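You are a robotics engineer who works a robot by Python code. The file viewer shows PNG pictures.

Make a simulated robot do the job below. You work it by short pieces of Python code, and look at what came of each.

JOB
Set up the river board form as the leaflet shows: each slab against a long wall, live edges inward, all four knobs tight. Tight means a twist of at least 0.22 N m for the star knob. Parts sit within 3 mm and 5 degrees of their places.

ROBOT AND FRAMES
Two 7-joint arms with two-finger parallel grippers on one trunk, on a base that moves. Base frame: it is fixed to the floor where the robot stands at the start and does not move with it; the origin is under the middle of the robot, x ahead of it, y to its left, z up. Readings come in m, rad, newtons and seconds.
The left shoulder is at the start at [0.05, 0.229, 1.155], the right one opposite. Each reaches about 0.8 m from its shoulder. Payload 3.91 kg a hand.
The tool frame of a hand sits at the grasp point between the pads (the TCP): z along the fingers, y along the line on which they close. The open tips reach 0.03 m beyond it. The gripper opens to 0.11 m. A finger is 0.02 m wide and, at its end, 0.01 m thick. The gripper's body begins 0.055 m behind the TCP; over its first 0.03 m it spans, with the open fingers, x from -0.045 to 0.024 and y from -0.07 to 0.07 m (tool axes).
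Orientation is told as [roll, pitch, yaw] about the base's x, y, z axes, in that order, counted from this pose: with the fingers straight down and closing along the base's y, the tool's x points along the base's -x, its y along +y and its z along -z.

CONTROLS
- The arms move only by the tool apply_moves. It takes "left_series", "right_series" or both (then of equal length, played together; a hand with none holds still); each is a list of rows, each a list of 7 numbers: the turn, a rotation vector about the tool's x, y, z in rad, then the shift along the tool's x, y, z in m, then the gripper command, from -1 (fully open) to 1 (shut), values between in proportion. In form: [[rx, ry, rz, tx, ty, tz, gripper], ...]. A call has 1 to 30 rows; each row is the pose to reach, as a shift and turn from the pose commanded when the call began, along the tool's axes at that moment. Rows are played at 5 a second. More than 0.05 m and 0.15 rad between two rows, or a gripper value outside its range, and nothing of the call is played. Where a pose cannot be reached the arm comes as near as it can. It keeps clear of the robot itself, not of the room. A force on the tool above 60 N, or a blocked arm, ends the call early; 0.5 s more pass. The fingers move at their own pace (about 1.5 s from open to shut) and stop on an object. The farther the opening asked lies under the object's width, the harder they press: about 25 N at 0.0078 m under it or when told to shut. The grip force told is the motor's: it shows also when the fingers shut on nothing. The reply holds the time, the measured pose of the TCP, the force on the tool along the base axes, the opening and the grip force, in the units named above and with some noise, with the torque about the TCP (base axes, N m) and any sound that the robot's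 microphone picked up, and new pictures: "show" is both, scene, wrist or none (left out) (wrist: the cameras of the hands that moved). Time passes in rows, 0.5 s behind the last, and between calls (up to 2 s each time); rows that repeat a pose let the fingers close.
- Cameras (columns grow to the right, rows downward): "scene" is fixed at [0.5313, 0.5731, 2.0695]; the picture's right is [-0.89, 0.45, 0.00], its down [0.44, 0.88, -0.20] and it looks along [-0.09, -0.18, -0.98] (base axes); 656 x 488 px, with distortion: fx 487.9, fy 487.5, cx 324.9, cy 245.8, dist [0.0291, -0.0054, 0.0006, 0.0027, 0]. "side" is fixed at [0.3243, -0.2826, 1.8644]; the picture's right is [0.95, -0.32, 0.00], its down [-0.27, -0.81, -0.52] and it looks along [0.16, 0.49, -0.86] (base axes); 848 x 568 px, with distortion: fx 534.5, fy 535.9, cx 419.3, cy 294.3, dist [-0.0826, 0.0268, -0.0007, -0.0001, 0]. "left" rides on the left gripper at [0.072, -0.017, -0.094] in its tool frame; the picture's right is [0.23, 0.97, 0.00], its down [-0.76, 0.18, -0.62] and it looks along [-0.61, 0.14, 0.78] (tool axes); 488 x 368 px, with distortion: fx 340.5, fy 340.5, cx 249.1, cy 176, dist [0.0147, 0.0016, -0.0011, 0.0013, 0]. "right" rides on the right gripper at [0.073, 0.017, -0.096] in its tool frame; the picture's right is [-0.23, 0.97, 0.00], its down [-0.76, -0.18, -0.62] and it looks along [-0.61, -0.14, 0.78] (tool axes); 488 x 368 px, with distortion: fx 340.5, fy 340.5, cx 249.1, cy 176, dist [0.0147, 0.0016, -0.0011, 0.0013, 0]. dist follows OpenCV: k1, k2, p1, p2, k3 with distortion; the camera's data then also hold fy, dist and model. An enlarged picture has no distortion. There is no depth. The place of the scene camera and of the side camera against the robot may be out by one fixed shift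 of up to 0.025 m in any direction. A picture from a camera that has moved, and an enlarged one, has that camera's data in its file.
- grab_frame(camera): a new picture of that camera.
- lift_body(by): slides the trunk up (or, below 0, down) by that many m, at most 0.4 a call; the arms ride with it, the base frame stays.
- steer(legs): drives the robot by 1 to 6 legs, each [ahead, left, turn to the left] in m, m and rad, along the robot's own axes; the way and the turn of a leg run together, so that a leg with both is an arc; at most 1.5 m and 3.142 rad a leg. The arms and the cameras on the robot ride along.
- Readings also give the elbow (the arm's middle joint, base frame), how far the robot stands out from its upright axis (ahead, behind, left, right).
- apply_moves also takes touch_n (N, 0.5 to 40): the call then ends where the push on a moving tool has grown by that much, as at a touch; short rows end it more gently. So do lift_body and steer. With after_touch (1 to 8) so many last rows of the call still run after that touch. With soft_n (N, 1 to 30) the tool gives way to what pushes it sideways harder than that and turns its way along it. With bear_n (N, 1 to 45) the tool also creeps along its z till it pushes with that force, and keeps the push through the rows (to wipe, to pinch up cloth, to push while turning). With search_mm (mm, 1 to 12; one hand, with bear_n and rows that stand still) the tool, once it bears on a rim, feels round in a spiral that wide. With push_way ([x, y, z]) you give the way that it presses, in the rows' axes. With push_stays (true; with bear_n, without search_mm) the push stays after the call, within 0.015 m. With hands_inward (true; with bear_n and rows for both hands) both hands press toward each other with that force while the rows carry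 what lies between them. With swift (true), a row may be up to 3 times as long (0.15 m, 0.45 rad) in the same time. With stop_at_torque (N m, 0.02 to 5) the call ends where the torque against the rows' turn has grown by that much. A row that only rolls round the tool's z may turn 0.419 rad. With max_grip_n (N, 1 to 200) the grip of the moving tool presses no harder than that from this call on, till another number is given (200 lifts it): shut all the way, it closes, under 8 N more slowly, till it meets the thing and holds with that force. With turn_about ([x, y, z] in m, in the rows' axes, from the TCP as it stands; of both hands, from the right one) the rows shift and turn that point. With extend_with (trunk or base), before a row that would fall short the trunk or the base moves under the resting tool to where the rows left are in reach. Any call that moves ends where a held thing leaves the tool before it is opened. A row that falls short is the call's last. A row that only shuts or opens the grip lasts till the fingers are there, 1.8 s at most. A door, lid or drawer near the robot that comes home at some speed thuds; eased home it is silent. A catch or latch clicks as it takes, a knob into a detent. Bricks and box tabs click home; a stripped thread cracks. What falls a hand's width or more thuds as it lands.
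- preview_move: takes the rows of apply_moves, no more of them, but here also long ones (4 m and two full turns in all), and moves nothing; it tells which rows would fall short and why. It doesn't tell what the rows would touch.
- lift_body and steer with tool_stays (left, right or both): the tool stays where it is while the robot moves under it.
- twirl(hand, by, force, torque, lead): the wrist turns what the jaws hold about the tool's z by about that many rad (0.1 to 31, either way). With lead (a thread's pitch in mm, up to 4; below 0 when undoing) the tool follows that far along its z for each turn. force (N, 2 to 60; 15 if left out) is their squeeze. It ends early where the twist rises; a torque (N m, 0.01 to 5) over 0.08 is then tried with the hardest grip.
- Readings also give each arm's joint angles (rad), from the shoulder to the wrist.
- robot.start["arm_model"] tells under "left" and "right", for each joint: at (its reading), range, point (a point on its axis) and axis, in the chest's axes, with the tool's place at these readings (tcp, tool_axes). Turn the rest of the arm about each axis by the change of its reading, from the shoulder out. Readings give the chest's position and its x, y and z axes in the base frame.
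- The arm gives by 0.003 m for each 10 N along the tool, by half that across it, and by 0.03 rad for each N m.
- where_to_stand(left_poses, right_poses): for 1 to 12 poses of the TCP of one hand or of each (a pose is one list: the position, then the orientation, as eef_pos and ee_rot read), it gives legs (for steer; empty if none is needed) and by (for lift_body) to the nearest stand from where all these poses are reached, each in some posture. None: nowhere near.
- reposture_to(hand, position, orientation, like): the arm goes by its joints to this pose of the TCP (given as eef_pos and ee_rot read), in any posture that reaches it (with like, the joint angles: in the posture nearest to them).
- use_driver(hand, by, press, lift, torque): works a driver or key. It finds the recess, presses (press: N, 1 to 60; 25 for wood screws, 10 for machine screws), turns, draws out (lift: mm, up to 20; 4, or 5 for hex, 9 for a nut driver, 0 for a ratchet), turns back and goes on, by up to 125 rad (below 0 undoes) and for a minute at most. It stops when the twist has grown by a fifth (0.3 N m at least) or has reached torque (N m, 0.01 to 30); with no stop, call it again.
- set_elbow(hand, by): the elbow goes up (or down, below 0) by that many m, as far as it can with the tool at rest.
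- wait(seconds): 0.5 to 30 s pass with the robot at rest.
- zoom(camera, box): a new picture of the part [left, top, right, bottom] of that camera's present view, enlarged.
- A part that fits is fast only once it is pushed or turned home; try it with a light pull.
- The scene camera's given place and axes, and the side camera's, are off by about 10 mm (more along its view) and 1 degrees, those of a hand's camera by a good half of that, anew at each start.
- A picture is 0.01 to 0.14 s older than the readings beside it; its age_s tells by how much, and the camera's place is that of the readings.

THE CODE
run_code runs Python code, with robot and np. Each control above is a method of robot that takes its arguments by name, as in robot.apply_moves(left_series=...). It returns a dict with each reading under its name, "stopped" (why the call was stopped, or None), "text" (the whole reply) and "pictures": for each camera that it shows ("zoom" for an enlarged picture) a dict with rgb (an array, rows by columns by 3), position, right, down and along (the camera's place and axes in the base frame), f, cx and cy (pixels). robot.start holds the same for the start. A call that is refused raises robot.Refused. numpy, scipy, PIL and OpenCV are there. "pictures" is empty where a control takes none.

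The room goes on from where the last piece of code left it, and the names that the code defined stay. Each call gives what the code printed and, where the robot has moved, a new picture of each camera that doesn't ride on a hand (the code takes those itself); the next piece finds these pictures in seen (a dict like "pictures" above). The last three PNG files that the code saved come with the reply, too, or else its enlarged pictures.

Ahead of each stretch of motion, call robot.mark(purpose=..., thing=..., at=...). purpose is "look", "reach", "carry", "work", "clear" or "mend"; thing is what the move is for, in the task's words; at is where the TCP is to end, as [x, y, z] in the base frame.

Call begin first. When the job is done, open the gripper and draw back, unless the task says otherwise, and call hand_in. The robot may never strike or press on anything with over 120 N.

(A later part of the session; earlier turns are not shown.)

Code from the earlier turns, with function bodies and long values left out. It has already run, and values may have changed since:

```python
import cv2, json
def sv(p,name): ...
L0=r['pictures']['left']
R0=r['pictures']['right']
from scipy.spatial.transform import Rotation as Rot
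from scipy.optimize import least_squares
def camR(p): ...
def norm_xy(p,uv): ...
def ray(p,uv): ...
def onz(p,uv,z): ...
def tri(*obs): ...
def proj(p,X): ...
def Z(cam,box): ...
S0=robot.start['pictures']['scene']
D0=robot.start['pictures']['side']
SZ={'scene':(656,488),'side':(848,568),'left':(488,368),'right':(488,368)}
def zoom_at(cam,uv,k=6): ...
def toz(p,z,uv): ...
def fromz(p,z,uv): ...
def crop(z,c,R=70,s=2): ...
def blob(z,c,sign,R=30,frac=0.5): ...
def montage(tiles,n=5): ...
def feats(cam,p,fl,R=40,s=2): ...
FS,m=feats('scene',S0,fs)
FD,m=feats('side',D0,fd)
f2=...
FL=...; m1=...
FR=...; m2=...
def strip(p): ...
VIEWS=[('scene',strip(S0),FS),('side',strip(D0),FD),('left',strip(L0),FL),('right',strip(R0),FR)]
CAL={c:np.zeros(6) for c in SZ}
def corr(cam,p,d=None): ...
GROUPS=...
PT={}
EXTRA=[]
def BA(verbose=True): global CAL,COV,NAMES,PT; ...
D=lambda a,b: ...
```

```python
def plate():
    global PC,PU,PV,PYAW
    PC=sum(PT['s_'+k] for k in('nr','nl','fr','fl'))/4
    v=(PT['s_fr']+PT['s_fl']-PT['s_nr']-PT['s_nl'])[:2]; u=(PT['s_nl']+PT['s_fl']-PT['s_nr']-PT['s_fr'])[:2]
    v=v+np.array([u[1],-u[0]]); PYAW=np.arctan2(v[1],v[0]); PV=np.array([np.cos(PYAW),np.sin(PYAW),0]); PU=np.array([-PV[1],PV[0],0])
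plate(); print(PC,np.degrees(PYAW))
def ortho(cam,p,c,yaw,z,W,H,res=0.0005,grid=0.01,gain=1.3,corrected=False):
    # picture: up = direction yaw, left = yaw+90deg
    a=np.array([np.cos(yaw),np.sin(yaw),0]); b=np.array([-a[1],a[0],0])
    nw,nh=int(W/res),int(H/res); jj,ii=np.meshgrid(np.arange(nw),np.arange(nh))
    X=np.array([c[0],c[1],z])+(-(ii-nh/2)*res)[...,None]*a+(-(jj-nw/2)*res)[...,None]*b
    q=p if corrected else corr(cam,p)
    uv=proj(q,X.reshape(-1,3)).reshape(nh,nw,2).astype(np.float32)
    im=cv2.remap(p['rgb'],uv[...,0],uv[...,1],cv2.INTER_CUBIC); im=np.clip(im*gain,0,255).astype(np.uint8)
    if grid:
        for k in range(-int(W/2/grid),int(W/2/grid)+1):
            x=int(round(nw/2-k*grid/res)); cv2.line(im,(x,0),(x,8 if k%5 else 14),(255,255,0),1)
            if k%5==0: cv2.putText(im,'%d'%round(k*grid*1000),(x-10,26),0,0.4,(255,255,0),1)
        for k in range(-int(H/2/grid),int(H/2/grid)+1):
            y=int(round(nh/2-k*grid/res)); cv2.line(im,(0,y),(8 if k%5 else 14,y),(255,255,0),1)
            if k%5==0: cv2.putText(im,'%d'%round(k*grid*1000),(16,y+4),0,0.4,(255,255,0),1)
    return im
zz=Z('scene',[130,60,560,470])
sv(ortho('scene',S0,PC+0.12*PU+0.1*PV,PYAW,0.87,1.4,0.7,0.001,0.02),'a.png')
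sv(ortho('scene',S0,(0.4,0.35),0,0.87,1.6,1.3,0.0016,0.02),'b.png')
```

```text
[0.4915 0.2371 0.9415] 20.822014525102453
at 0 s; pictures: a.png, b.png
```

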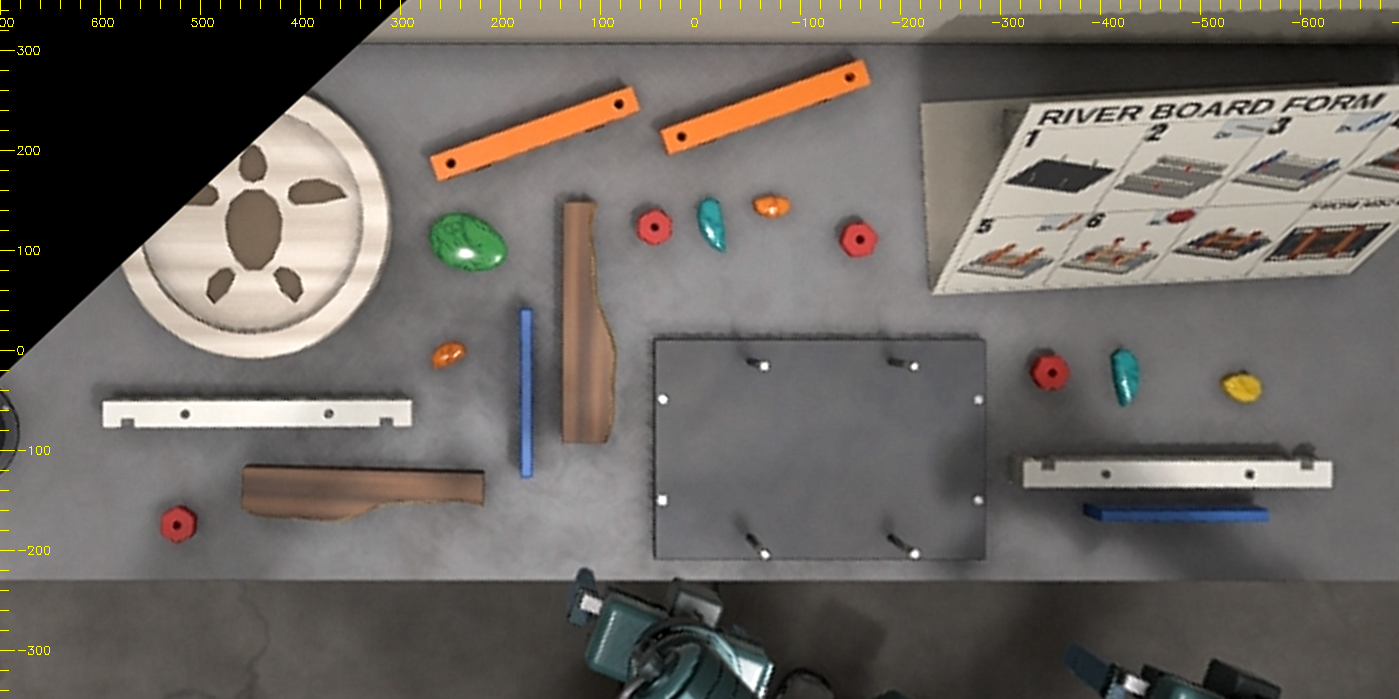

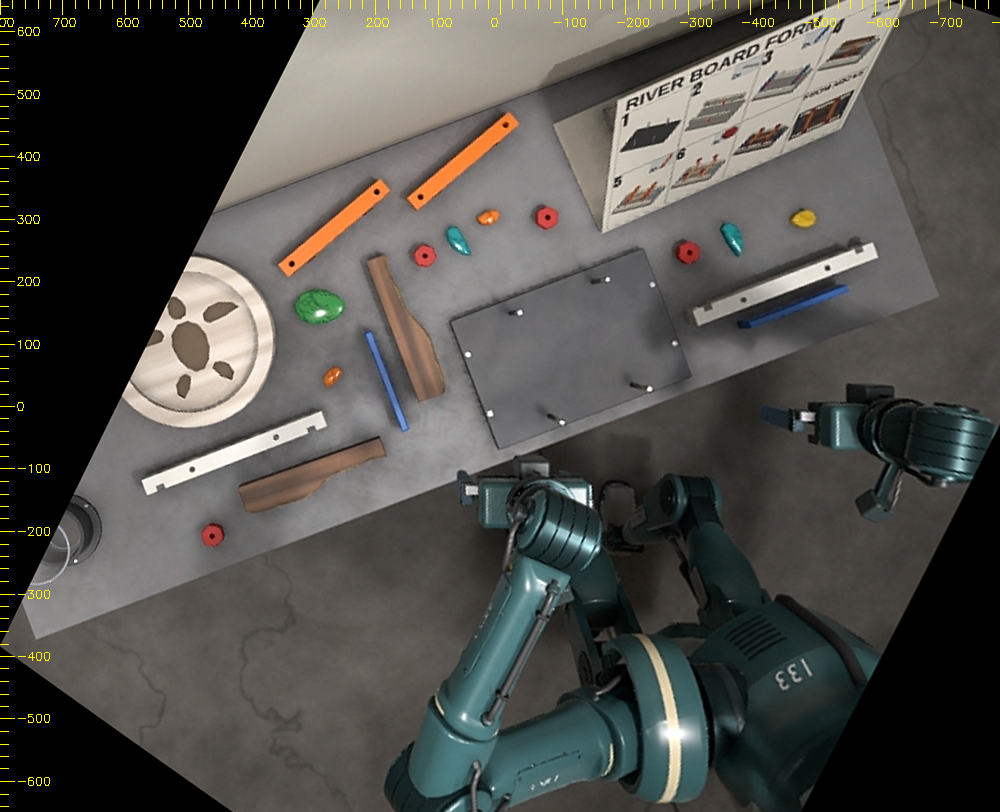

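```python
def W(u,v,z=0): return np.array([PC[0],PC[1],0])+u*PU+v*PV+np.array([0,0,z])
def UV(X): X=np.array(X); return np.array([(X-PC)@PU,(X-PC)@PV,X[2]])
z=Z('side',[580,340,700,440])
src=np.float32([[436,210],[679,405],[561,516],[331,324]]); dst=np.float32([[50,50],[50+3*330,50],[50+3*330,50+3*220],[50,50+3*220]])
sv(cv2.warpPerspective(np.clip(z['rgb']*1.6,0,255).astype(np.uint8),cv2.getPerspectiveTransform(src,dst),(1090,760),flags=cv2.INTER_CUBIC),'a.png')
def zortho(cam,c,yaw,z,Wd,H,res=0.0003,grid=0.01,gain=1.3,base=None):
    base=base or (S0 if cam=='scene' else D0 if cam=='side' else robot.grab_frame(camera=cam)['pictures'][cam])
    a=np.array([np.cos(yaw),np.sin(yaw),0]); b=np.array([-a[1],a[0],0]); c=np.array([c[0],c[1],z])
    uv=proj(corr(cam,base),[c+s*a*H/2+t*b*Wd/2 for s in(-1,1) for t in(-1,1)])
    lo=np.maximum(uv.min(0)-2,0);hi=np.minimum(uv.max(0)+2,SZ[cam])
    zp=Z(cam,[lo[0],lo[1],hi[0],hi[1]])
    # the enlarged picture may look along its own axis: correct with the base camera's fix
    q=corr(cam,base); M=camR(q)@camR(base).T; zq=dict(zp); zq['position']=q['position']; zq['right'],zq['down'],zq['along']=(M@camR(zp)).T
    return ortho(cam,zq,c,yaw,z,Wd,H,res,grid,gain,True)
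sv(zortho('scene',W(0.26,0.11),PYAW,0.88,0.24,0.3),'b.png')
sv(zortho('scene',W(0.53,-0.01),PYAW,0.891,0.42,0.2),'c.png')
for k in PT: print(k,UV(PT[k]))
```

```text
b_fl [0.1584 0.0505 0.8671]
b_fr [-0.1584  0.0504  0.8671]
b_nl [ 0.1585 -0.0505  0.8671]
b_nr [-0.1583 -0.0507  0.8671]
kA [-0.2297  0.0774  0.8732]
kB [-0.0379  0.2102  0.8732]
kC [0.1666 0.2227 0.8732]
kD [ 0.643  -0.0747  0.8732]
o1a [-0.0256  0.3707  0.8818]
o1b [0.1408 0.3121 0.8818]
o2a [0.203  0.344  0.8818]
o2b [0.3695 0.2855 0.8818]
s_fl [0.0706 0.0883 0.9415]
s_fr [-0.0706  0.0883  0.9416]
s_nl [ 0.0706 -0.0883  0.9415]
s_nr [-0.0706 -0.0883  0.9415]
w1a [-0.4157 -0.0211  0.8912]
w1b [-0.2745 -0.0211  0.8912]
w2a [0.4885 0.0386 0.8912]
w2b [0.6298 0.0382 0.8912]
at 0 s; pictures: a.png, b.png, c.png
```

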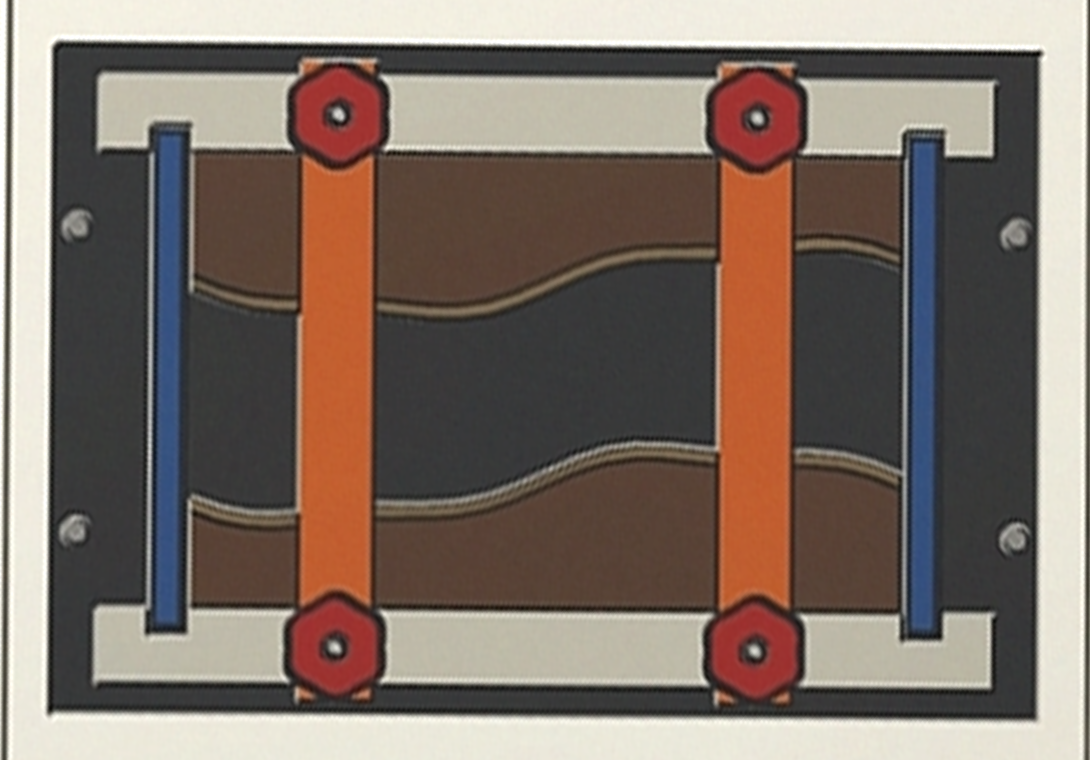

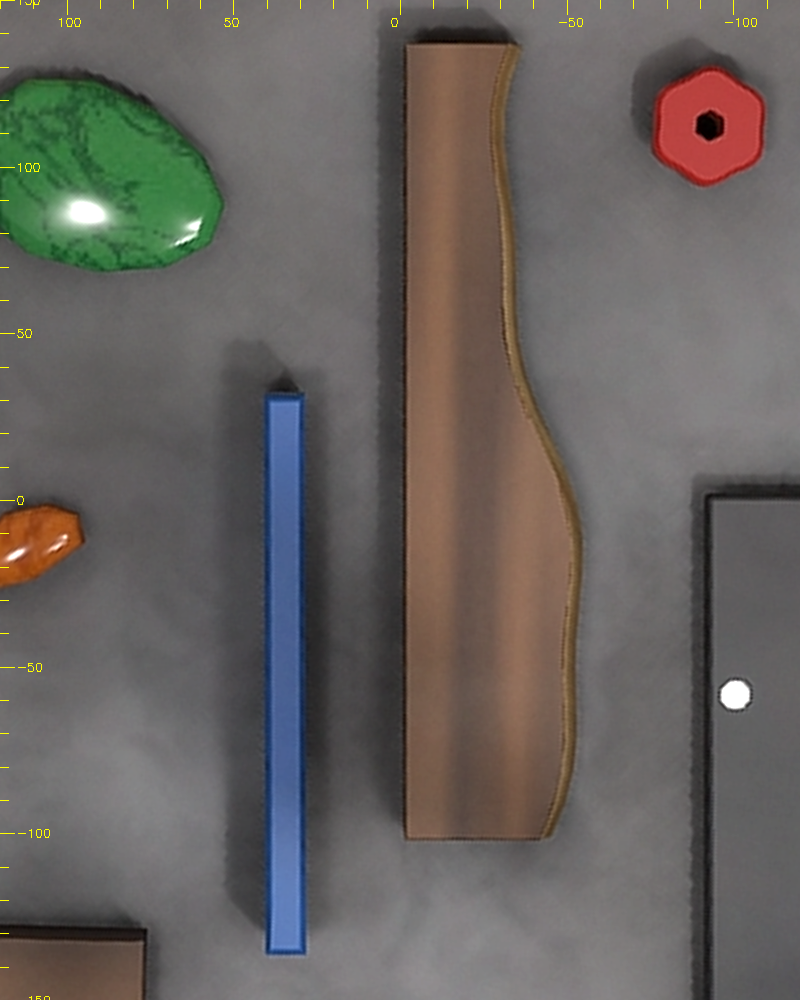

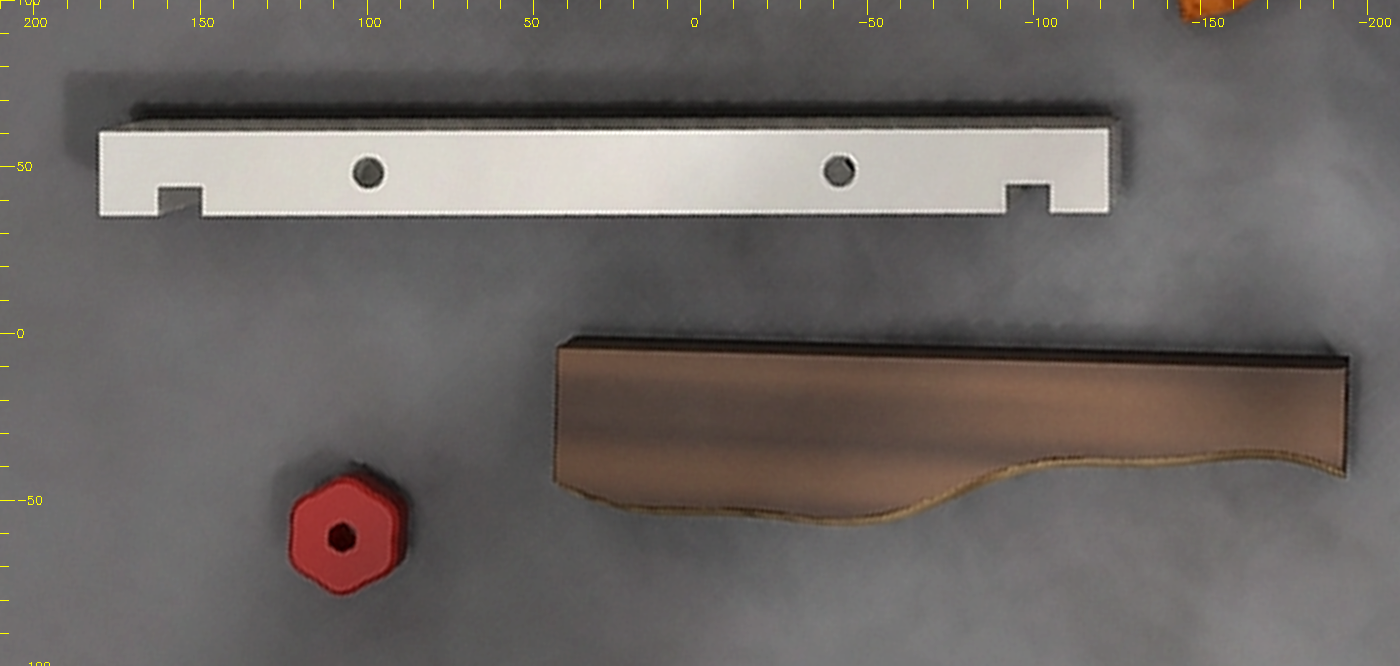

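```python
za=zoom_at('side',(505,455),5); sv(za,'a.png')
zb=zoom_at('side',(350,215),6); sv(zb,'b.png')
zc=zoom_at('side',(455,200),6); sv(zc,'c.png')
```

```text
at 0 s; pictures: a.png, b.png, c.png
```

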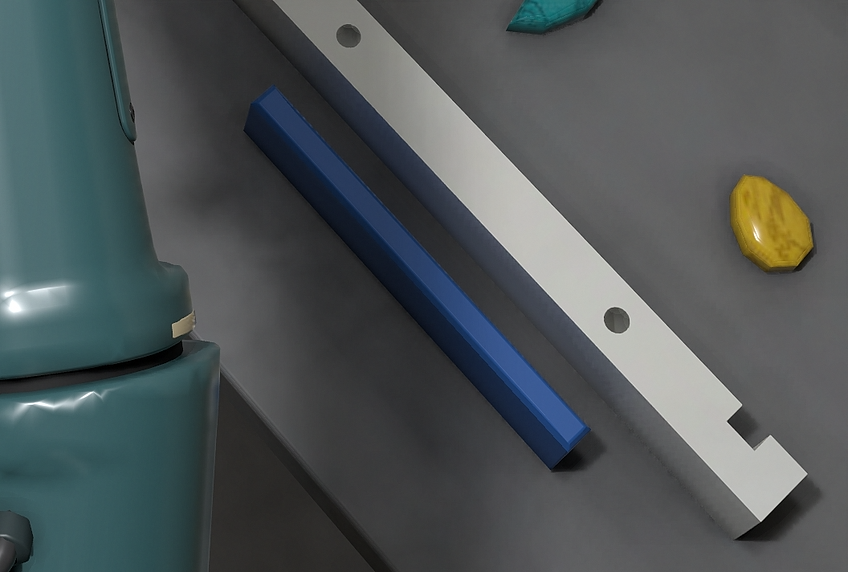

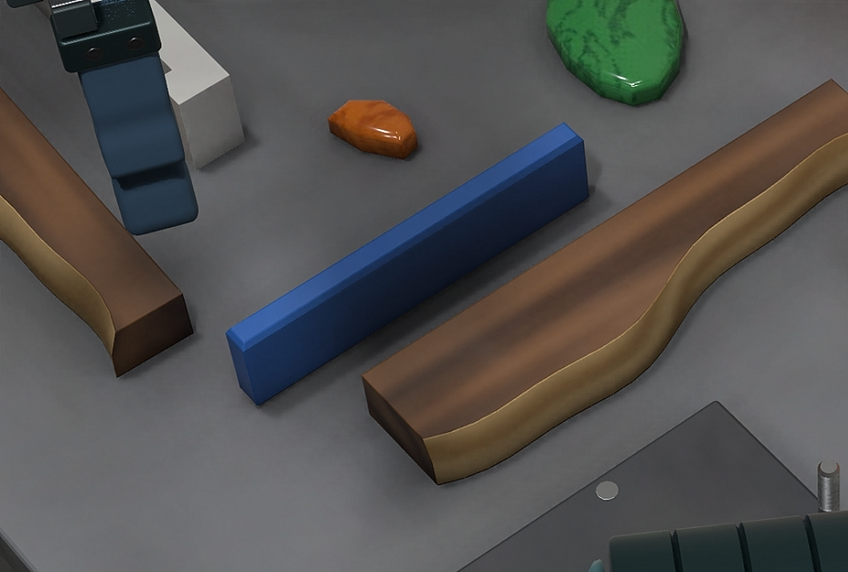

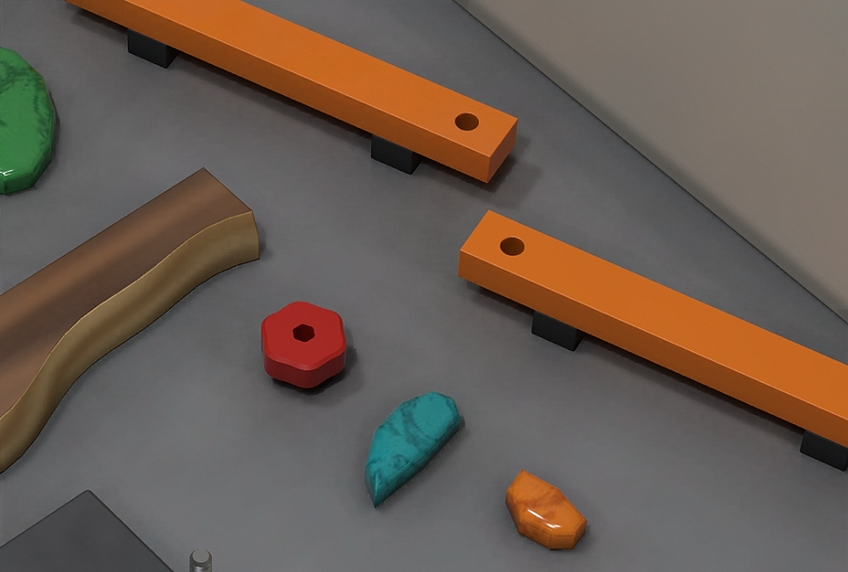

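```python
zd=zoom_at('scene',(200,135),6); sv(zd,'a.png')
ze=zoom_at('scene',(345,320),6); sv(ze,'b.png')
zf=zoom_at('left',(262,205),4); sv(zf,'c.png')
```

```text
at 0 s; pictures: a.png, b.png, c.png
```

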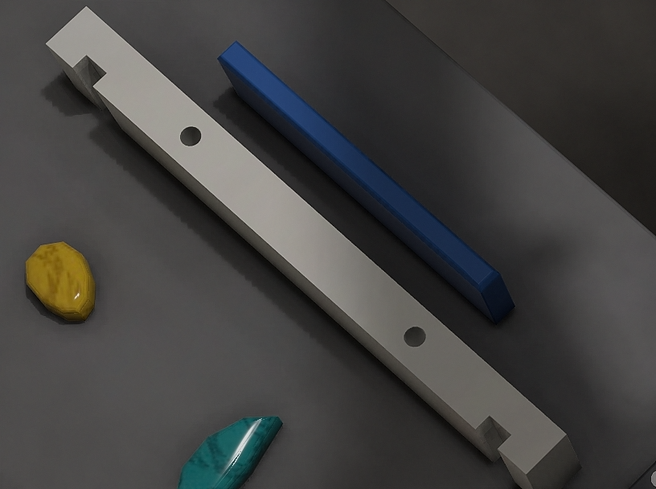

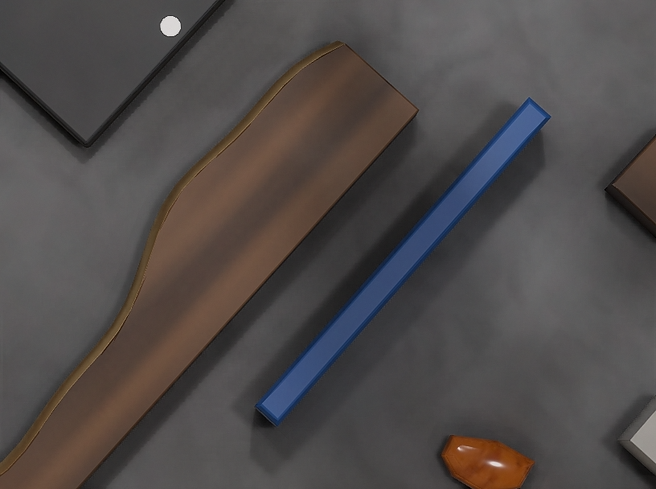

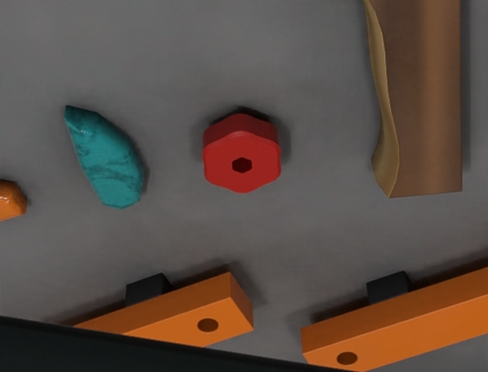

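```python
print({k:v for k,v in za.items() if k!='rgb'})
C=corr
def vert(cam,p,top,uv):
    # height of a point plumb under 'top', seen at uv
    o,d=ray(C(cam,p),uv); t=((top[:2]-o[:2])@d[:2])/(d[:2]@d[:2]); X=o+t*d; return X[2],np.linalg.norm(X[:2]-top[:2])
def T(*ob):
    X,e=tri(*[(C(c,p),uv) for c,p,uv in ob]); return X,e
X,e=T(('side',za,(761,521)),('scene',zd,(86,7))); print('wall1 corner',UV(X),e,vert('side',za,X,(736,540)))
X,e=T(('side',za,(807,474)),('scene',zd,(46,43))); print('wall1 corner',UV(X),e)
X,e=T(('side',za,(578,436)),('scene',zd,(229,50))); print('dam1 end',UV(X),e)
X,e=T(('side',za,(265,97)),('scene',zd,(489,281))); print('dam1 end',UV(X),e)
X,e=T(('side',zb,(236,335)),('scene',ze,(538,109))); print('dam2 end',UV(X),e)
X,e=T(('side',zb,(572,130)),('scene',ze,(267,414))); print('dam2 end',UV(X),e)
X,e=T(('side',zb,(362,378)),('scene',ze,(418,109))); print('slab1',UV(X),e,vert('side',zb,X,(370,414)))
X,e=T(('side',zb,(181,293)),('scene',ze,(608,187))); print('slab2',UV(X),e,vert('side',zb,X,(193,333)))
X,e=T(('side',zb,(716,403)),('scene',ze,(87,141))); print('plate corner',UV(X),e)
X,e=T(('side',zc,(490,153)),('left',zf,(304,354))); print('bar corner',UV(X),e,vert('side',zc,X,(488,182)))
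X,e=T(('side',zc,(411,174)),('left',zf,(366,283))); print('bar foot',UV(X),e)
X=onz(C('side',zb),(229,75),0.8912); print('wall2 corner',UV(X),vert('side',zb,X,(243,141)))
```

```text
{'position': array([ 0.3243, -0.2826,  1.8644]), 'right': array([ 0.9485, -0.3168,  0.    ]), 'down': array([-0.2714, -0.8124, -0.5161]), 'along': array([ 0.1635,  0.4895, -0.8565]), 'f': 2584.7, 'cx': 0.4, 'cy': -502.1, 'age_s': 0.039}
wall1 corner [-0.4964 -0.0332  0.8903] [0.0002, 0.0002] (np.float64(0.8531393574685724), np.float64(0.0006476509587598847))
wall1 corner [-0.4964 -0.0088  0.8909] [0.0002, 0.0002]
dam1 end [-0.4345 -0.0616  0.8893] [0.0005, 0.0005]
dam1 end [-0.2706 -0.0617  0.8877] [0.0004, 0.0004]
dam2 end [ 0.2947 -0.0233  0.8912] [0.0, 0.0]
dam2 end [0.295  0.1412 0.8896] [0.0, 0.0]
slab1 [0.2581 0.0076 0.8745] [0.0001, 0.0001] (np.float64(0.8511076326106368), np.float64(0.00028340761230249067))
slab2 [ 0.3376 -0.0219  0.8754] [0.0011, 0.0011] (np.float64(0.8502451205782082), np.float64(0.0007629635899451179))
plate corner [0.1651 0.1095 0.8656] [0.0005, 0.0005]
bar corner [0.1833 0.3394 0.8815] [0.0005, 0.0005] (np.float64(0.8648764104824042), np.float64(0.0004971346293820911))
bar foot [0.2159 0.327  0.8514] [0.0, 0.0]
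wall2 corner [0.4078 0.0513 0.8912] (np.float64(0.85157611786906), np.float64(0.0006996129069205579))
at 0 s; pictures: none, as the robot has not moved
```

```python
zg=Z('scene',[200,0,520,240]); sv(zg,'a.png')
zh=Z('side',[0,200,550,568]); sv(zh,'b.png')
def pose(u,v,z,yaw): return list(W(u,v,z))+[0,0,float(PYAW+np.radians(yaw))]
Lp=[pose(.559,.038,.89,90),pose(0,.088,.99,90),pose(.295,.06,.89,0),pose(.127,0,.9,0),pose(.235,.127,.88,0),pose(0,-.05,.9,90),pose(.058,.341,.89,70),pose(.286,.315,.89,70),pose(.643,-.075,.88,0)]
Rp=[pose(-.345,-.021,.89,-90),pose(0,-.088,.99,-90),pose(-.127,0,.9,0),pose(-.23,.077,.88,0),pose(-.07,-.088,.96,0)]
print(robot.where_to_stand(left_poses=Lp,right_poses=Rp))
print(robot.where_to_stand(left_poses=Lp[:6]+Lp[8:],right_poses=Rp))
```

```text
{'stopped': None, 'text': 'legs: [[0.15, 0.15, 0.0], [0.0, 0.0, -0.262]]\nby: -0.2', 'legs': [[0.15, 0.15, 0.0], [0.0, 0.0, -0.262]], 'by': -0.2, 'pictures': {}}
{'stopped': None, 'text': 'legs: [[0.15, 0.15, 0.0]]\nby: 0.0', 'legs': [[0.15, 0.15, 0.0]], 'by': 0.0, 'pictures': {}}
at 0 s; pictures: scene, side, a.png, b.png
```

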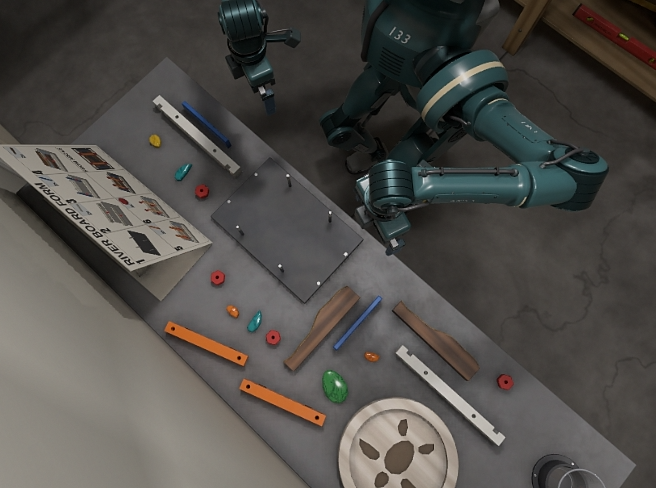

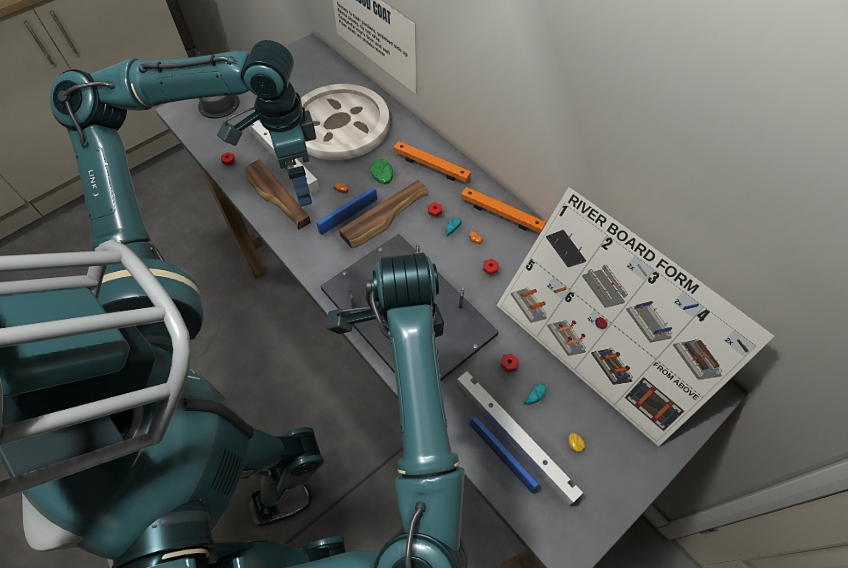

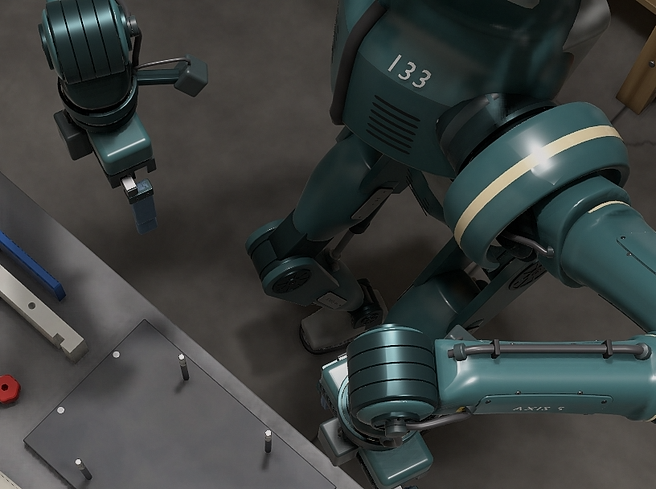

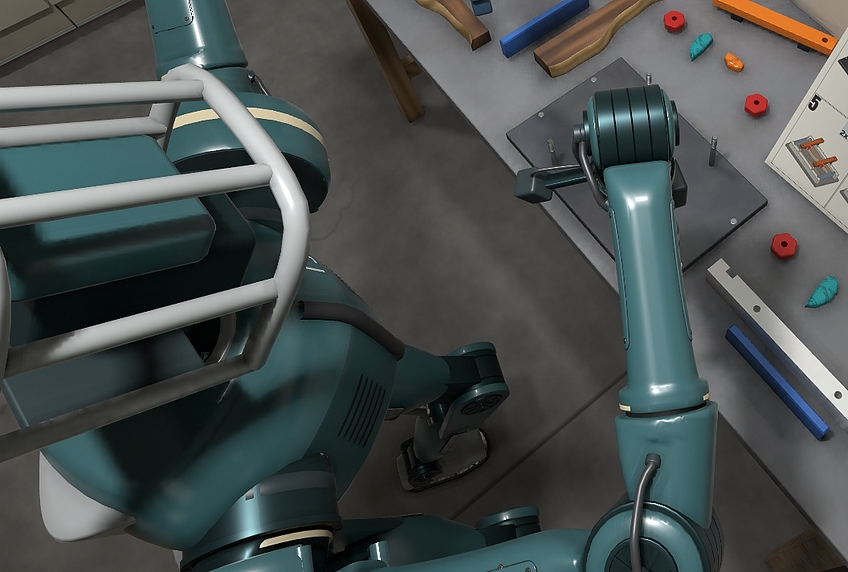

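```python
AM=robot.start['arm_model']
R0T=np.diag([-1.,1,-1])
def Rtool(rpy): return Rot.from_euler('xyz',rpy).as_matrix()@R0T
def FK(h,q,full=False):
    m=AM[h]; R=np.eye(3);t=np.zeros(3);pts=[];axs=[]
    for i in range(7):
        a=np.array(m['axis'][i]);a=a/np.linalg.norm(a);p=np.array(m['point'][i])
        pts.append(R@p+t);axs.append(R@a)
        th=q[i]-m['at'][i];K=np.array([[0,-a[2],a[1]],[a[2],0,-a[0]],[-a[1],a[0],0]]);Ri=np.eye(3)+np.sin(th)*K+(1-np.cos(th))*K@K
        t=t+R@(p-Ri@p);R=R@Ri
    X=R@np.array(m['tcp'])+t;Rt=R@np.array(m['tool_axes']).T
    return (X,Rt,np.array(pts),np.array(axs)) if full else (X,Rt)
for h in('left',):
    for e in (0.035,0.2,0.3,0.4,0.6,2.0,2.3,2.51):
        q=np.array(AM[h]['at']);q[3]=e;_,_,p,_=FK(h,q,True);print(e,np.linalg.norm(p[5]-p[1]))
def IK(h,X,R,q0,it=60):
    q=np.array(q0,float);rg=np.array(AM[h]['range']);mid=rg.mean(1);hw=(rg[:,1]-rg[:,0])/2
    for k in range(it):
        x,r,p,a=FK(h,q,True);e=np.r_[X-x,0.2*Rot.from_matrix(R@r.T).as_rotvec()]
        J=np.vstack([np.cross(a,x-p).T,0.2*a.T]);Jp=J.T@np.linalg.inv(J@J.T+1e-4*np.eye(6))
        g=-((q-mid)/hw)**5*0.2*(k<it-10)
        dq=Jp@e+(np.eye(7)-Jp@J)@g;dq*=min(1,0.25/np.abs(dq).max());q=np.clip(q+dq,rg[:,0],rg[:,1])
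    return q,np.linalg.norm(e),np.minimum(q-rg[:,0],rg[:,1]-q)
def check(st,h,P):
    Rb=Rot.from_euler('z',st[2]).as_matrix();c=np.array([st[0],st[1],st[3]])
    for p in P:
        X=Rb.T@(np.array(p[:3])-c);R=Rb.T@Rtool(p[3:]);q,e,m=IK(h,X,R,AM[h]['at'])
        _,_,pp,_=FK(h,q,True)
        print(h,UV(p[:3]),'%.0f'%np.degrees(p[5]-PYAW),'err %.4f'%e,np.round(q,2),'marg %.2f j%d'%(m.min(),m.argmin()+1),'elb',np.round(UV(Rb@pp[3]+c),2))
for st in [(0.15,0.15,0,1.155),(0.17,0.12,0,1.155)]:
    print(st,UV([st[0],st[1],0]));check(st,'left',Lp);check(st,'right',Rp)
```

```text
0.035 0.6106251495299231
0.2 0.6109597337719759
0.3 0.6091393619340381
0.4 0.6057968695939696
0.6 0.594582755739629
2.0 0.3632956495687677
2.3 0.2857812096377342
2.51 0.22761333633816686
(0.15, 0.15, 0, 1.155) [ 0.04   -0.3502  0.    ]
left [0.559 0.038 0.89 ] 90 err 0.0000 [ 0.85  2.07 -1.48  1.75  1.84 -0.98  1.55] marg 0.49 j2 elb [ 0.53 -0.21  1.24]
left [0.    0.088 0.99 ] 90 err 0.0225 [-0.99  2.57  0.94  1.89  1.99 -1.14  3.  ] marg 0.00 j2 elb [0.3  0.05 1.29]
left [0.295 0.06  0.89 ] 0 err 0.0000 [ 0.13  1.74 -0.51  2.26  1.46 -1.17  1.02] marg 0.26 j4 elb [ 0.52 -0.1   1.2 ]
left [0.127 0.    0.9  ] 0 err 0.0000 [-0.94  2.38  0.57  2.41  1.5  -0.9   1.81] marg 0.10 j4 elb [0.36 0.04 1.28]
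left [0.235 0.127 0.88 ] 0 err 0.0000 [-0.81  2.13  0.28  2.02  1.71 -0.88  1.07] marg 0.34 j1 elb [ 0.43 -0.    1.26]
left [-0.   -0.05  0.9 ] 90 err 0.1816 [-0.65  2.57  0.39  2.34  2.41 -0.12  3.  ] marg 0.00 j2 elb [ 0.33 -0.    1.35]
left [0.058 0.341 0.89 ] 70 err 0.1802 [-1.15  2.57  0.71  0.87  2.3  -1.12  1.84] marg 0.00 j1 elb [0.29 0.07 1.25]
left [0.286 0.315 0.89 ] 70 err 0.0265 [-1.15  2.38  0.46  1.08  2.3  -1.03  1.53] marg 0.00 j1 elb [0.35 0.06 1.23]
left [ 0.643 -0.075  0.88 ] 0 err 0.0000 [ 1.13  2.3  -1.82  1.66  1.86 -0.98 -0.4 ] marg 0.27 j2 elb [ 0.53 -0.3   1.23]
right [-0.345 -0.021  0.89 ] -90 err 0.0000 [ 1.44  0.93 -1.65  1.84 -1.69  1.42 -1.02] marg 0.59 j6 elb [-0.48 -0.28  1.13]
right [ 0.    -0.088  0.99 ] -90 err 0.0000 [ 1.88  0.05 -1.71  2.04 -1.34  1.33  0.01] marg 0.45 j2 elb [-0.29 -0.11  1.25]
right [-0.127 -0.     0.9  ] 0 err 0.0000 [ 1.57  0.37 -1.78  1.87 -1.63  1.37 -2.  ] marg 0.64 j6 elb [-0.39 -0.14  1.15]
right [-0.23   0.077  0.88 ] 0 err 0.0000 [ 1.5   0.46 -1.74  1.51 -1.62  1.37 -2.44] marg 0.56 j7 elb [-0.4  -0.16  1.13]
right [-0.07  -0.088  0.96 ] 0 err 0.0000 [ 1.77  0.28 -1.76  2.17 -1.48  1.36 -1.65] marg 0.35 j4 elb [-0.36 -0.13  1.21]
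(0.17, 0.12, 0, 1.155) [ 0.0048 -0.3421  0.    ]
left [0.559 0.038 0.89 ] 90 err 0.0000 [ 0.93  2.08 -1.56  1.65  1.87 -1.01  1.42] marg 0.49 j2 elb [ 0.5  -0.21  1.23]
left [0.    0.088 0.99 ] 90 err 0.0073 [-0.87  2.57  0.81  2.    2.02 -1.06  3.  ] marg 0.00 j2 elb [0.27 0.04 1.32]
left [0.295 0.06  0.89 ] 0 err 0.0000 [ 0.35  1.85 -0.81  2.25  1.5  -1.06  0.9 ] marg 0.26 j4 elb [ 0.49 -0.12  1.23]
left [0.127 0.    0.9  ] 0 err 0.0000 [-0.84  2.26  0.43  2.48  1.44 -0.9   1.75] marg 0.03 j4 elb [0.36 0.02 1.28]
left [0.235 0.127 0.88 ] 0 err 0.0000 [-0.68  2.    0.17  2.04  1.65 -0.94  0.99] marg 0.47 j4 elb [ 0.43 -0.02  1.25]
left [-0.   -0.05  0.9 ] 90 err 0.1720 [-0.62  2.57  0.34  2.43  2.39 -0.08  3.  ] marg 0.00 j2 elb [0.29 0.   1.36]
left [0.058 0.341 0.89 ] 70 err 0.1396 [-1.15  2.57  0.67  0.93  2.3  -1.1   1.81] marg 0.00 j1 elb [0.26 0.08 1.25]
left [0.286 0.315 0.89 ] 70 err 0.0110 [-1.15  2.29  0.46  1.1   2.26 -1.04  1.49] marg 0.00 j1 elb [0.34 0.05 1.22]
left [ 0.643 -0.075  0.88 ] 0 err 0.0000 [ 1.25  2.29 -1.85  1.51  1.84 -1.07 -0.51] marg 0.28 j2 elb [ 0.5  -0.3   1.21]
right [-0.345 -0.021  0.89 ] -90 err 0.0000 [ 1.45  0.89 -1.67  1.92 -1.71  1.42 -0.89] marg 0.59 j6 elb [-0.52 -0.26  1.13]
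right [ 0.    -0.088  0.99 ] -90 err 0.0000 [ 1.89 -0.07 -1.69  1.98 -1.33  1.32  0.07] marg 0.33 j2 elb [-0.29 -0.09  1.25]
right [-0.127 -0.     0.9  ] 0 err 0.0000 [ 1.58  0.28 -1.79  1.87 -1.62  1.36 -1.91] marg 0.65 j4 elb [-0.4  -0.12  1.15]
right [-0.23   0.077  0.88 ] 0 err 0.0000 [ 1.51  0.4  -1.75  1.56 -1.63  1.37 -2.34] marg 0.64 j6 elb [-0.43 -0.14  1.13]
right [-0.07  -0.088  0.96 ] 0 err 0.0000 [ 1.79  0.16 -1.75  2.14 -1.46  1.34 -1.56] marg 0.38 j4 elb [-0.36 -0.1   1.22]
at 0 s; pictures: none, as the robot has not moved
```

```python
rs=[robot.grab_frame(camera='right') for i in range(6)]
print(rs[0].keys(),rs[0]['text'])
for r in rs: p=r['pictures']['right']; print(p['position'],p['along'],p['right'])
QN={'left':[1.5,1.0,-1.6,1.8,1.55,-1.4,0.5],'right':[1.5,.6,-1.6,1.8,-1.55,1.4,-1]}
def check(st,h,P):
    Rb=Rot.from_euler('z',st[2]).as_matrix();c=np.array([st[0],st[1],st[3]])
    for p in P:
        X=Rb.T@(np.array(p[:3])-c);R=Rb.T@Rtool(p[3:]);q,e,m=IK(h,X,R,QN[h])
        _,_,pp,_=FK(h,q,True)
        print(h,UV(p[:3]),'%.0f'%np.degrees(p[5]-PYAW),'err %.4f'%e,np.round(q,2),'marg %.2f j%d'%(m.min(),m.argmin()+1),'elb',np.round(UV(Rb@pp[3]+c),2))
Lp=[pose(.559,.038,.98,90),pose(0,.088,.99,90),pose(.559,.038,.89,-90),pose(0,.088,.99,-90),pose(.295,.06,.89,0),pose(.127,0,.9,0),pose(.235,.127,.88,0),pose(0,-.05,.9,90),pose(.235,.127,.88,-180),pose(0,-.05,.9,-90),pose(.455,-.04,.88,-90),pose(.455,-.04,.88,90)]
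check((0.09,0.14,0,1.155),'left',Lp);check((0.09,0.14,0,1.155),'right',Rp)
Lp=[pose(.058,.341,.89,70),pose(.286,.315,.89,70),pose(.058,.341,.89,-110),pose(.286,.315,.89,-110),pose(.07,0,.98,0),pose(-.07,0,.98,0),pose(.643,-.075,.88,0)]
check((0.16,0.14,0,1.155),'left',Lp)
```

```text
dict_keys(['stopped', 'text', 'taken', 'pictures']) taken
[0.3437 0.0212 1.2641] [ 0.6068 -0.1415 -0.7822] [0.2278 0.9738 0.0006]
[0.3437 0.0212 1.2641] [ 0.6068 -0.1415 -0.7822] [0.2278 0.9738 0.0006]
[0.3437 0.0212 1.2641] [ 0.6068 -0.1415 -0.7822] [0.2278 0.9738 0.0006]
[0.3437 0.0212 1.2641] [ 0.6068 -0.1415 -0.7822] [0.2278 0.9738 0.0006]
[0.3437 0.0212 1.2641] [ 0.6068 -0.1415 -0.7822] [0.2278 0.9738 0.0006]
[0.3437 0.0212 1.2641] [ 0.6068 -0.1415 -0.7822] [0.2278 0.9738 0.0006]
left [0.559 0.038 0.98 ] 90 err 0.0000 [ 1.06  1.97 -1.23  1.64  1.76 -1.42  1.62] marg 0.59 j6 elb [ 0.55 -0.26  1.21]
left [0.    0.088 0.99 ] 90 err 0.0000 [ 1.78  0.56 -1.77  1.64  1.74 -1.47  2.98] marg 0.02 j7 elb [0.29 0.02 1.21]
left [0.559 0.038 0.89 ] -90 err 0.0000 [ 1.08  1.9  -1.5   1.61  1.72 -1.17 -1.52] marg 0.67 j2 elb [ 0.55 -0.24  1.19]
left [0.    0.088 0.99 ] -90 err 0.0000 [ 1.7   0.57 -1.67  1.64  1.68 -1.54 -0.15] marg 0.47 j6 elb [0.29 0.02 1.19]
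left [0.295 0.06  0.89 ] 0 err 0.0000 [ 1.14  1.48 -1.37  2.04  1.43 -1.38  0.93] marg 0.47 j4 elb [ 0.52 -0.13  1.14]
left [0.127 0.    0.9  ] 0 err 0.0000 [ 1.39  1.03 -1.6   2.2   1.38 -1.48  1.54] marg 0.32 j4 elb [ 0.42 -0.03  1.12]
left [0.235 0.127 0.88 ] 0 err 0.0000 [ 1.27  1.19 -1.47  1.77  1.43 -1.42  0.95] marg 0.58 j6 elb [ 0.46 -0.06  1.12]
left [-0.   -0.05  0.9 ] 90 err 0.0513 [ 0.71  0.34 -0.87  2.08  0.9  -2.01  3.  ] marg 0.00 j6 elb [ 0.26 -0.06  0.94]
left [0.235 0.127 0.88 ] -180 err 0.0000 [ 1.3   1.19 -1.5   1.77  1.44 -1.41 -2.19] marg 0.60 j6 elb [ 0.46 -0.06  1.12]
left [-0.   -0.05  0.9 ] -90 err 0.0000 [ 1.5   0.55 -1.72  2.07  1.43 -1.44  0.32] marg 0.44 j4 elb [0.29 0.03 1.13]
left [ 0.455 -0.04   0.88 ] -90 err 0.0000 [ 0.95  2.06 -1.5   2.14  1.55 -1.01 -1.11] marg 0.38 j4 elb [ 0.55 -0.28  1.23]
left [ 0.455 -0.04   0.88 ] 90 err 0.0000 [ 0.96  2.05 -1.51  2.14  1.55 -1.02  2.03] marg 0.38 j4 elb [ 0.55 -0.28  1.23]
right [-0.345 -0.021  0.89 ] -90 err 0.0000 [ 1.48  0.77 -1.67  1.57 -1.64  1.41 -1.13] marg 0.60 j6 elb [-0.45 -0.3   1.13]
right [ 0.    -0.088  0.99 ] -90 err 0.0000 [ 1.84  0.06 -1.72  1.85 -1.34  1.37 -0.19] marg 0.46 j2 elb [-0.29 -0.16  1.24]
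right [-0.127 -0.     0.9  ] 0 err 0.0000 [ 1.56  0.3  -1.76  1.61 -1.59  1.38 -2.19] marg 0.63 j6 elb [-0.35 -0.19  1.15]
right [-0.23   0.077  0.88 ] 0 err 0.0000 [ 1.48  0.31 -1.71  1.17 -1.59  1.39 -2.63] marg 0.37 j7 elb [-0.36 -0.19  1.13]
right [-0.07  -0.088  0.96 ] 0 err 0.0000 [ 1.74  0.28 -1.75  1.96 -1.47  1.38 -1.85] marg 0.55 j4 elb [-0.35 -0.19  1.2 ]
left [0.058 0.341 0.89 ] 70 err 0.0000 [ 1.4   0.42 -1.44  0.71  1.42 -1.49  1.87] marg 0.52 j6 elb [0.22 0.09 1.11]
left [0.286 0.315 0.89 ] 70 err 0.0000 [ 1.34  1.02 -1.43  1.11  1.49 -1.46  1.67] marg 0.55 j6 elb [0.4  0.04 1.12]
left [0.058 0.341 0.89 ] -110 err 0.0000 [ 1.4   0.42 -1.45  0.71  1.43 -1.49 -1.27] marg 0.52 j6 elb [0.22 0.09 1.11]
left [0.286 0.315 0.89 ] -110 err 0.0000 [ 1.34  1.02 -1.44  1.11  1.49 -1.45 -1.47] marg 0.55 j6 elb [0.4  0.04 1.12]
left [0.07 0.   0.98] 0 err 0.0000 [ 1.73  0.9  -1.68  2.37  1.65 -1.51  1.83] marg 0.14 j4 elb [0.36 0.06 1.19]
left [-0.07  0.    0.98] 0 err 0.0000 [ 1.75  0.39 -1.7   1.99  1.7  -1.44  1.94] marg 0.52 j4 elb [0.21 0.09 1.21]
left [ 0.643 -0.075  0.88 ] 0 err 0.0000 [ 1.21  2.31 -1.84  1.61  1.83 -1.03 -0.44] marg 0.25 j2 elb [ 0.51 -0.3   1.22]
at 0 s; pictures: none, as the robot has not moved
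```

```python
ST=dict(robot.start); GR={'left':-1.0,'right':-1.0}; LOG=[]
def upd(r,show=True):
    global ST
    ST={**ST,**{k:v for k,v in r.items() if k not in('pictures',)}}; LOG.append({k:v for k,v in r.items() if k!='pictures'})
    if show: rep(r)
    return r
def rep(r):
    print('t',r.get('t'),'stopped',r.get('stopped'))
    for h in('left','right'):
        if h+'_eef_pos' in r:
            e=r[h+'_ee_rot']
            print(' ',h,'uvz',UV(r[h+'_eef_pos']),'rp',np.round(e[:2],3),'yaw %.2f'%((np.degrees(e[2]-PYAW)+180)%360-180),'F',r[h+'_force'],'T',r[h+'_ft_torque'],'w',r[h+'_gripper_width'],'g',r[h+'_gripper_force'],'q',np.round(r[h+'_joint angles'],2))
    known=('t:','left_','right_','trunk','robot x','stands','chest')
    for l in r['text'].split('\n'):
        if not l.startswith(known): print('  >',l)
def cur(h): return np.array(ST[h+'_eef_pos'],float),Rtool(ST[h+'_ee_rot'])
def G(w): return float(np.clip(1-2*w/0.11,-1,1))
def RY(deg): return Rtool([0,0,PYAW+np.radians(deg)])
def curve(P,rad):
    P=[np.array(p,float) for p in P]; out=[P[0]]
    for i in range(1,len(P)-1):
        a,b,c=P[i-1],P[i],P[i+1]; la,lc=np.linalg.norm(a-b),np.linalg.norm(c-b)
        r=rad[i-1] if np.ndim(rad) else rad
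        ra=min(r,la*(0.95 if i==1 else 0.5));rc=min(r,lc*(0.95 if i==len(P)-2 else 0.5))
        p0=b+(a-b)/la*ra;p1=b+(c-b)/lc*rc
        out+=[(1-t)**2*p0+2*t*(1-t)*b+t*t*p1 for t in np.linspace(0,1,20)]
    out.append(P[-1]); out=np.array(out); s=np.r_[0,np.cumsum(np.linalg.norm(np.diff(out,axis=0),axis=1))]
    return out,s
def prof(n,a=0.25):
    t=(np.arange(n)+0.5)/n; v=np.minimum(1,np.minimum(t,1-t)/a); v=np.sin(v*np.pi/2); return np.cumsum(v)/v.sum()
def plan(h,P,R=None,g=None,rad=0.06,v=0.042,rw=(0,1),gw=(0,0.7),n=None,via=None):
    """world poses of a flowing path; rw, gw: share of the rows in which it turns / the fingers move"""
    p0,R0=cur(h); R=R0 if R is None else R; g0=GR[h]; g=g0 if g is None else g
    pts,s=curve([p0]+list(P),rad); rv=Rot.from_matrix(R@R0.T).as_rotvec()
    if via is not None and rv[2]*via<0: rv=rv*(1-2*np.pi/np.linalg.norm(rv))
    def mk(n):
        f=prof(n); X=np.array([np.interp(f*s[-1],s,pts[:,k]) for k in range(3)]).T
        i0=int(round(rw[0]*n));i1=max(i0+1,int(round(rw[1]*n))); fr=np.r_[np.zeros(i0),prof(i1-i0,0.2),np.ones(n)][:n]
        fg=np.clip(((np.arange(n)+1)/n-gw[0])/max(gw[1]-gw[0],1e-6),0,1)
        ok=np.diff(np.r_[0,f]).max()*s[-1]<=v and np.diff(np.r_[0,fr]).max()*np.linalg.norm(rv)<=0.14
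        return [(X[i],Rot.from_rotvec(rv*fr[i]).as_matrix()@R0,g0+(g-g0)*fg[i]) for i in range(n)],ok
    if n: return mk(n)[0]
    for n in range(2,31):
        o,ok=mk(n)
        if ok: return o
    raise ValueError('too long')
def rows(h,poses):
    p0,R0=cur(h)
    return [[*map(float,Rot.from_matrix(R0.T@R).as_rotvec()),*map(float,R0.T@(X-p0)),float(g)] for X,R,g in poses]
def play(show=None,pr=True,**kw):
    ser={h:rows(h,kw.pop(h)) for h in('left','right') if h in kw}
    n=max(len(s) for s in ser.values())
    for h in ser: ser[h]=ser[h]+[ser[h][-1]]*(n-len(ser[h]))
    if show: kw['show']=show
    r=robot.apply_moves(**{h+'_series':s for h,s in ser.items()},**kw)
    for h in ser: GR[h]=ser[h][-1][6]
    return upd(r,pr)
def prev(**kw):
    print(robot.preview_move(**{h+'_series':rows(h,p) for h,p in kw.items()})['text'])
def grip(h,w,n=1,**kw):
    g=1.0 if w is None else G(w)
    r=robot.apply_moves(**{h+'_series':[[0,0,0,0,0,0,g]]*n},**kw); GR[h]=g; return upd(r)
def mark(p,t,at): robot.mark(purpose=p,thing=t,at=[round(float(x),4) for x in at])
def snap(cam): return robot.grab_frame(camera=cam)['pictures'][cam]
mark('reach','long wall',W(-0.345,-0.021,0.885))
r=upd(robot.steer(legs=[[0.09,0.14,0]])); print(r['robot x, y, heading'],r['chest position'])
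L1=snap('left');R1=snap('right'); sv(np.hstack([L1['rgb'],R1['rgb']]),'a.png')
```

```text
t 2.1 stopped None
  left uvz [0.2852 0.0414 1.1984] rp [ 0.    -0.003] yaw -20.82 F [0.9, 0.6, -0.9] T [0.01, 0.0, 0.0] w 0.1099 g 0.1 q [ 0.04  2.15  0.34  1.84  2.23 -1.72  0.41]
  right uvz [-0.0963 -0.021   1.1677] rp [-0.001  0.   ] yaw -20.88 F [-0.6, -0.5, -0.6] T [0.01, 0.0, -0.05] w 0.1098 g 0.0 q [ 1.87  0.19 -1.3   1.47 -1.29  1.92 -1.77]
[0.0883, 0.1338, -0.005] [0.0896, 0.1363, 1.1545]
at 2 s; pictures: scene, side, a.png
```

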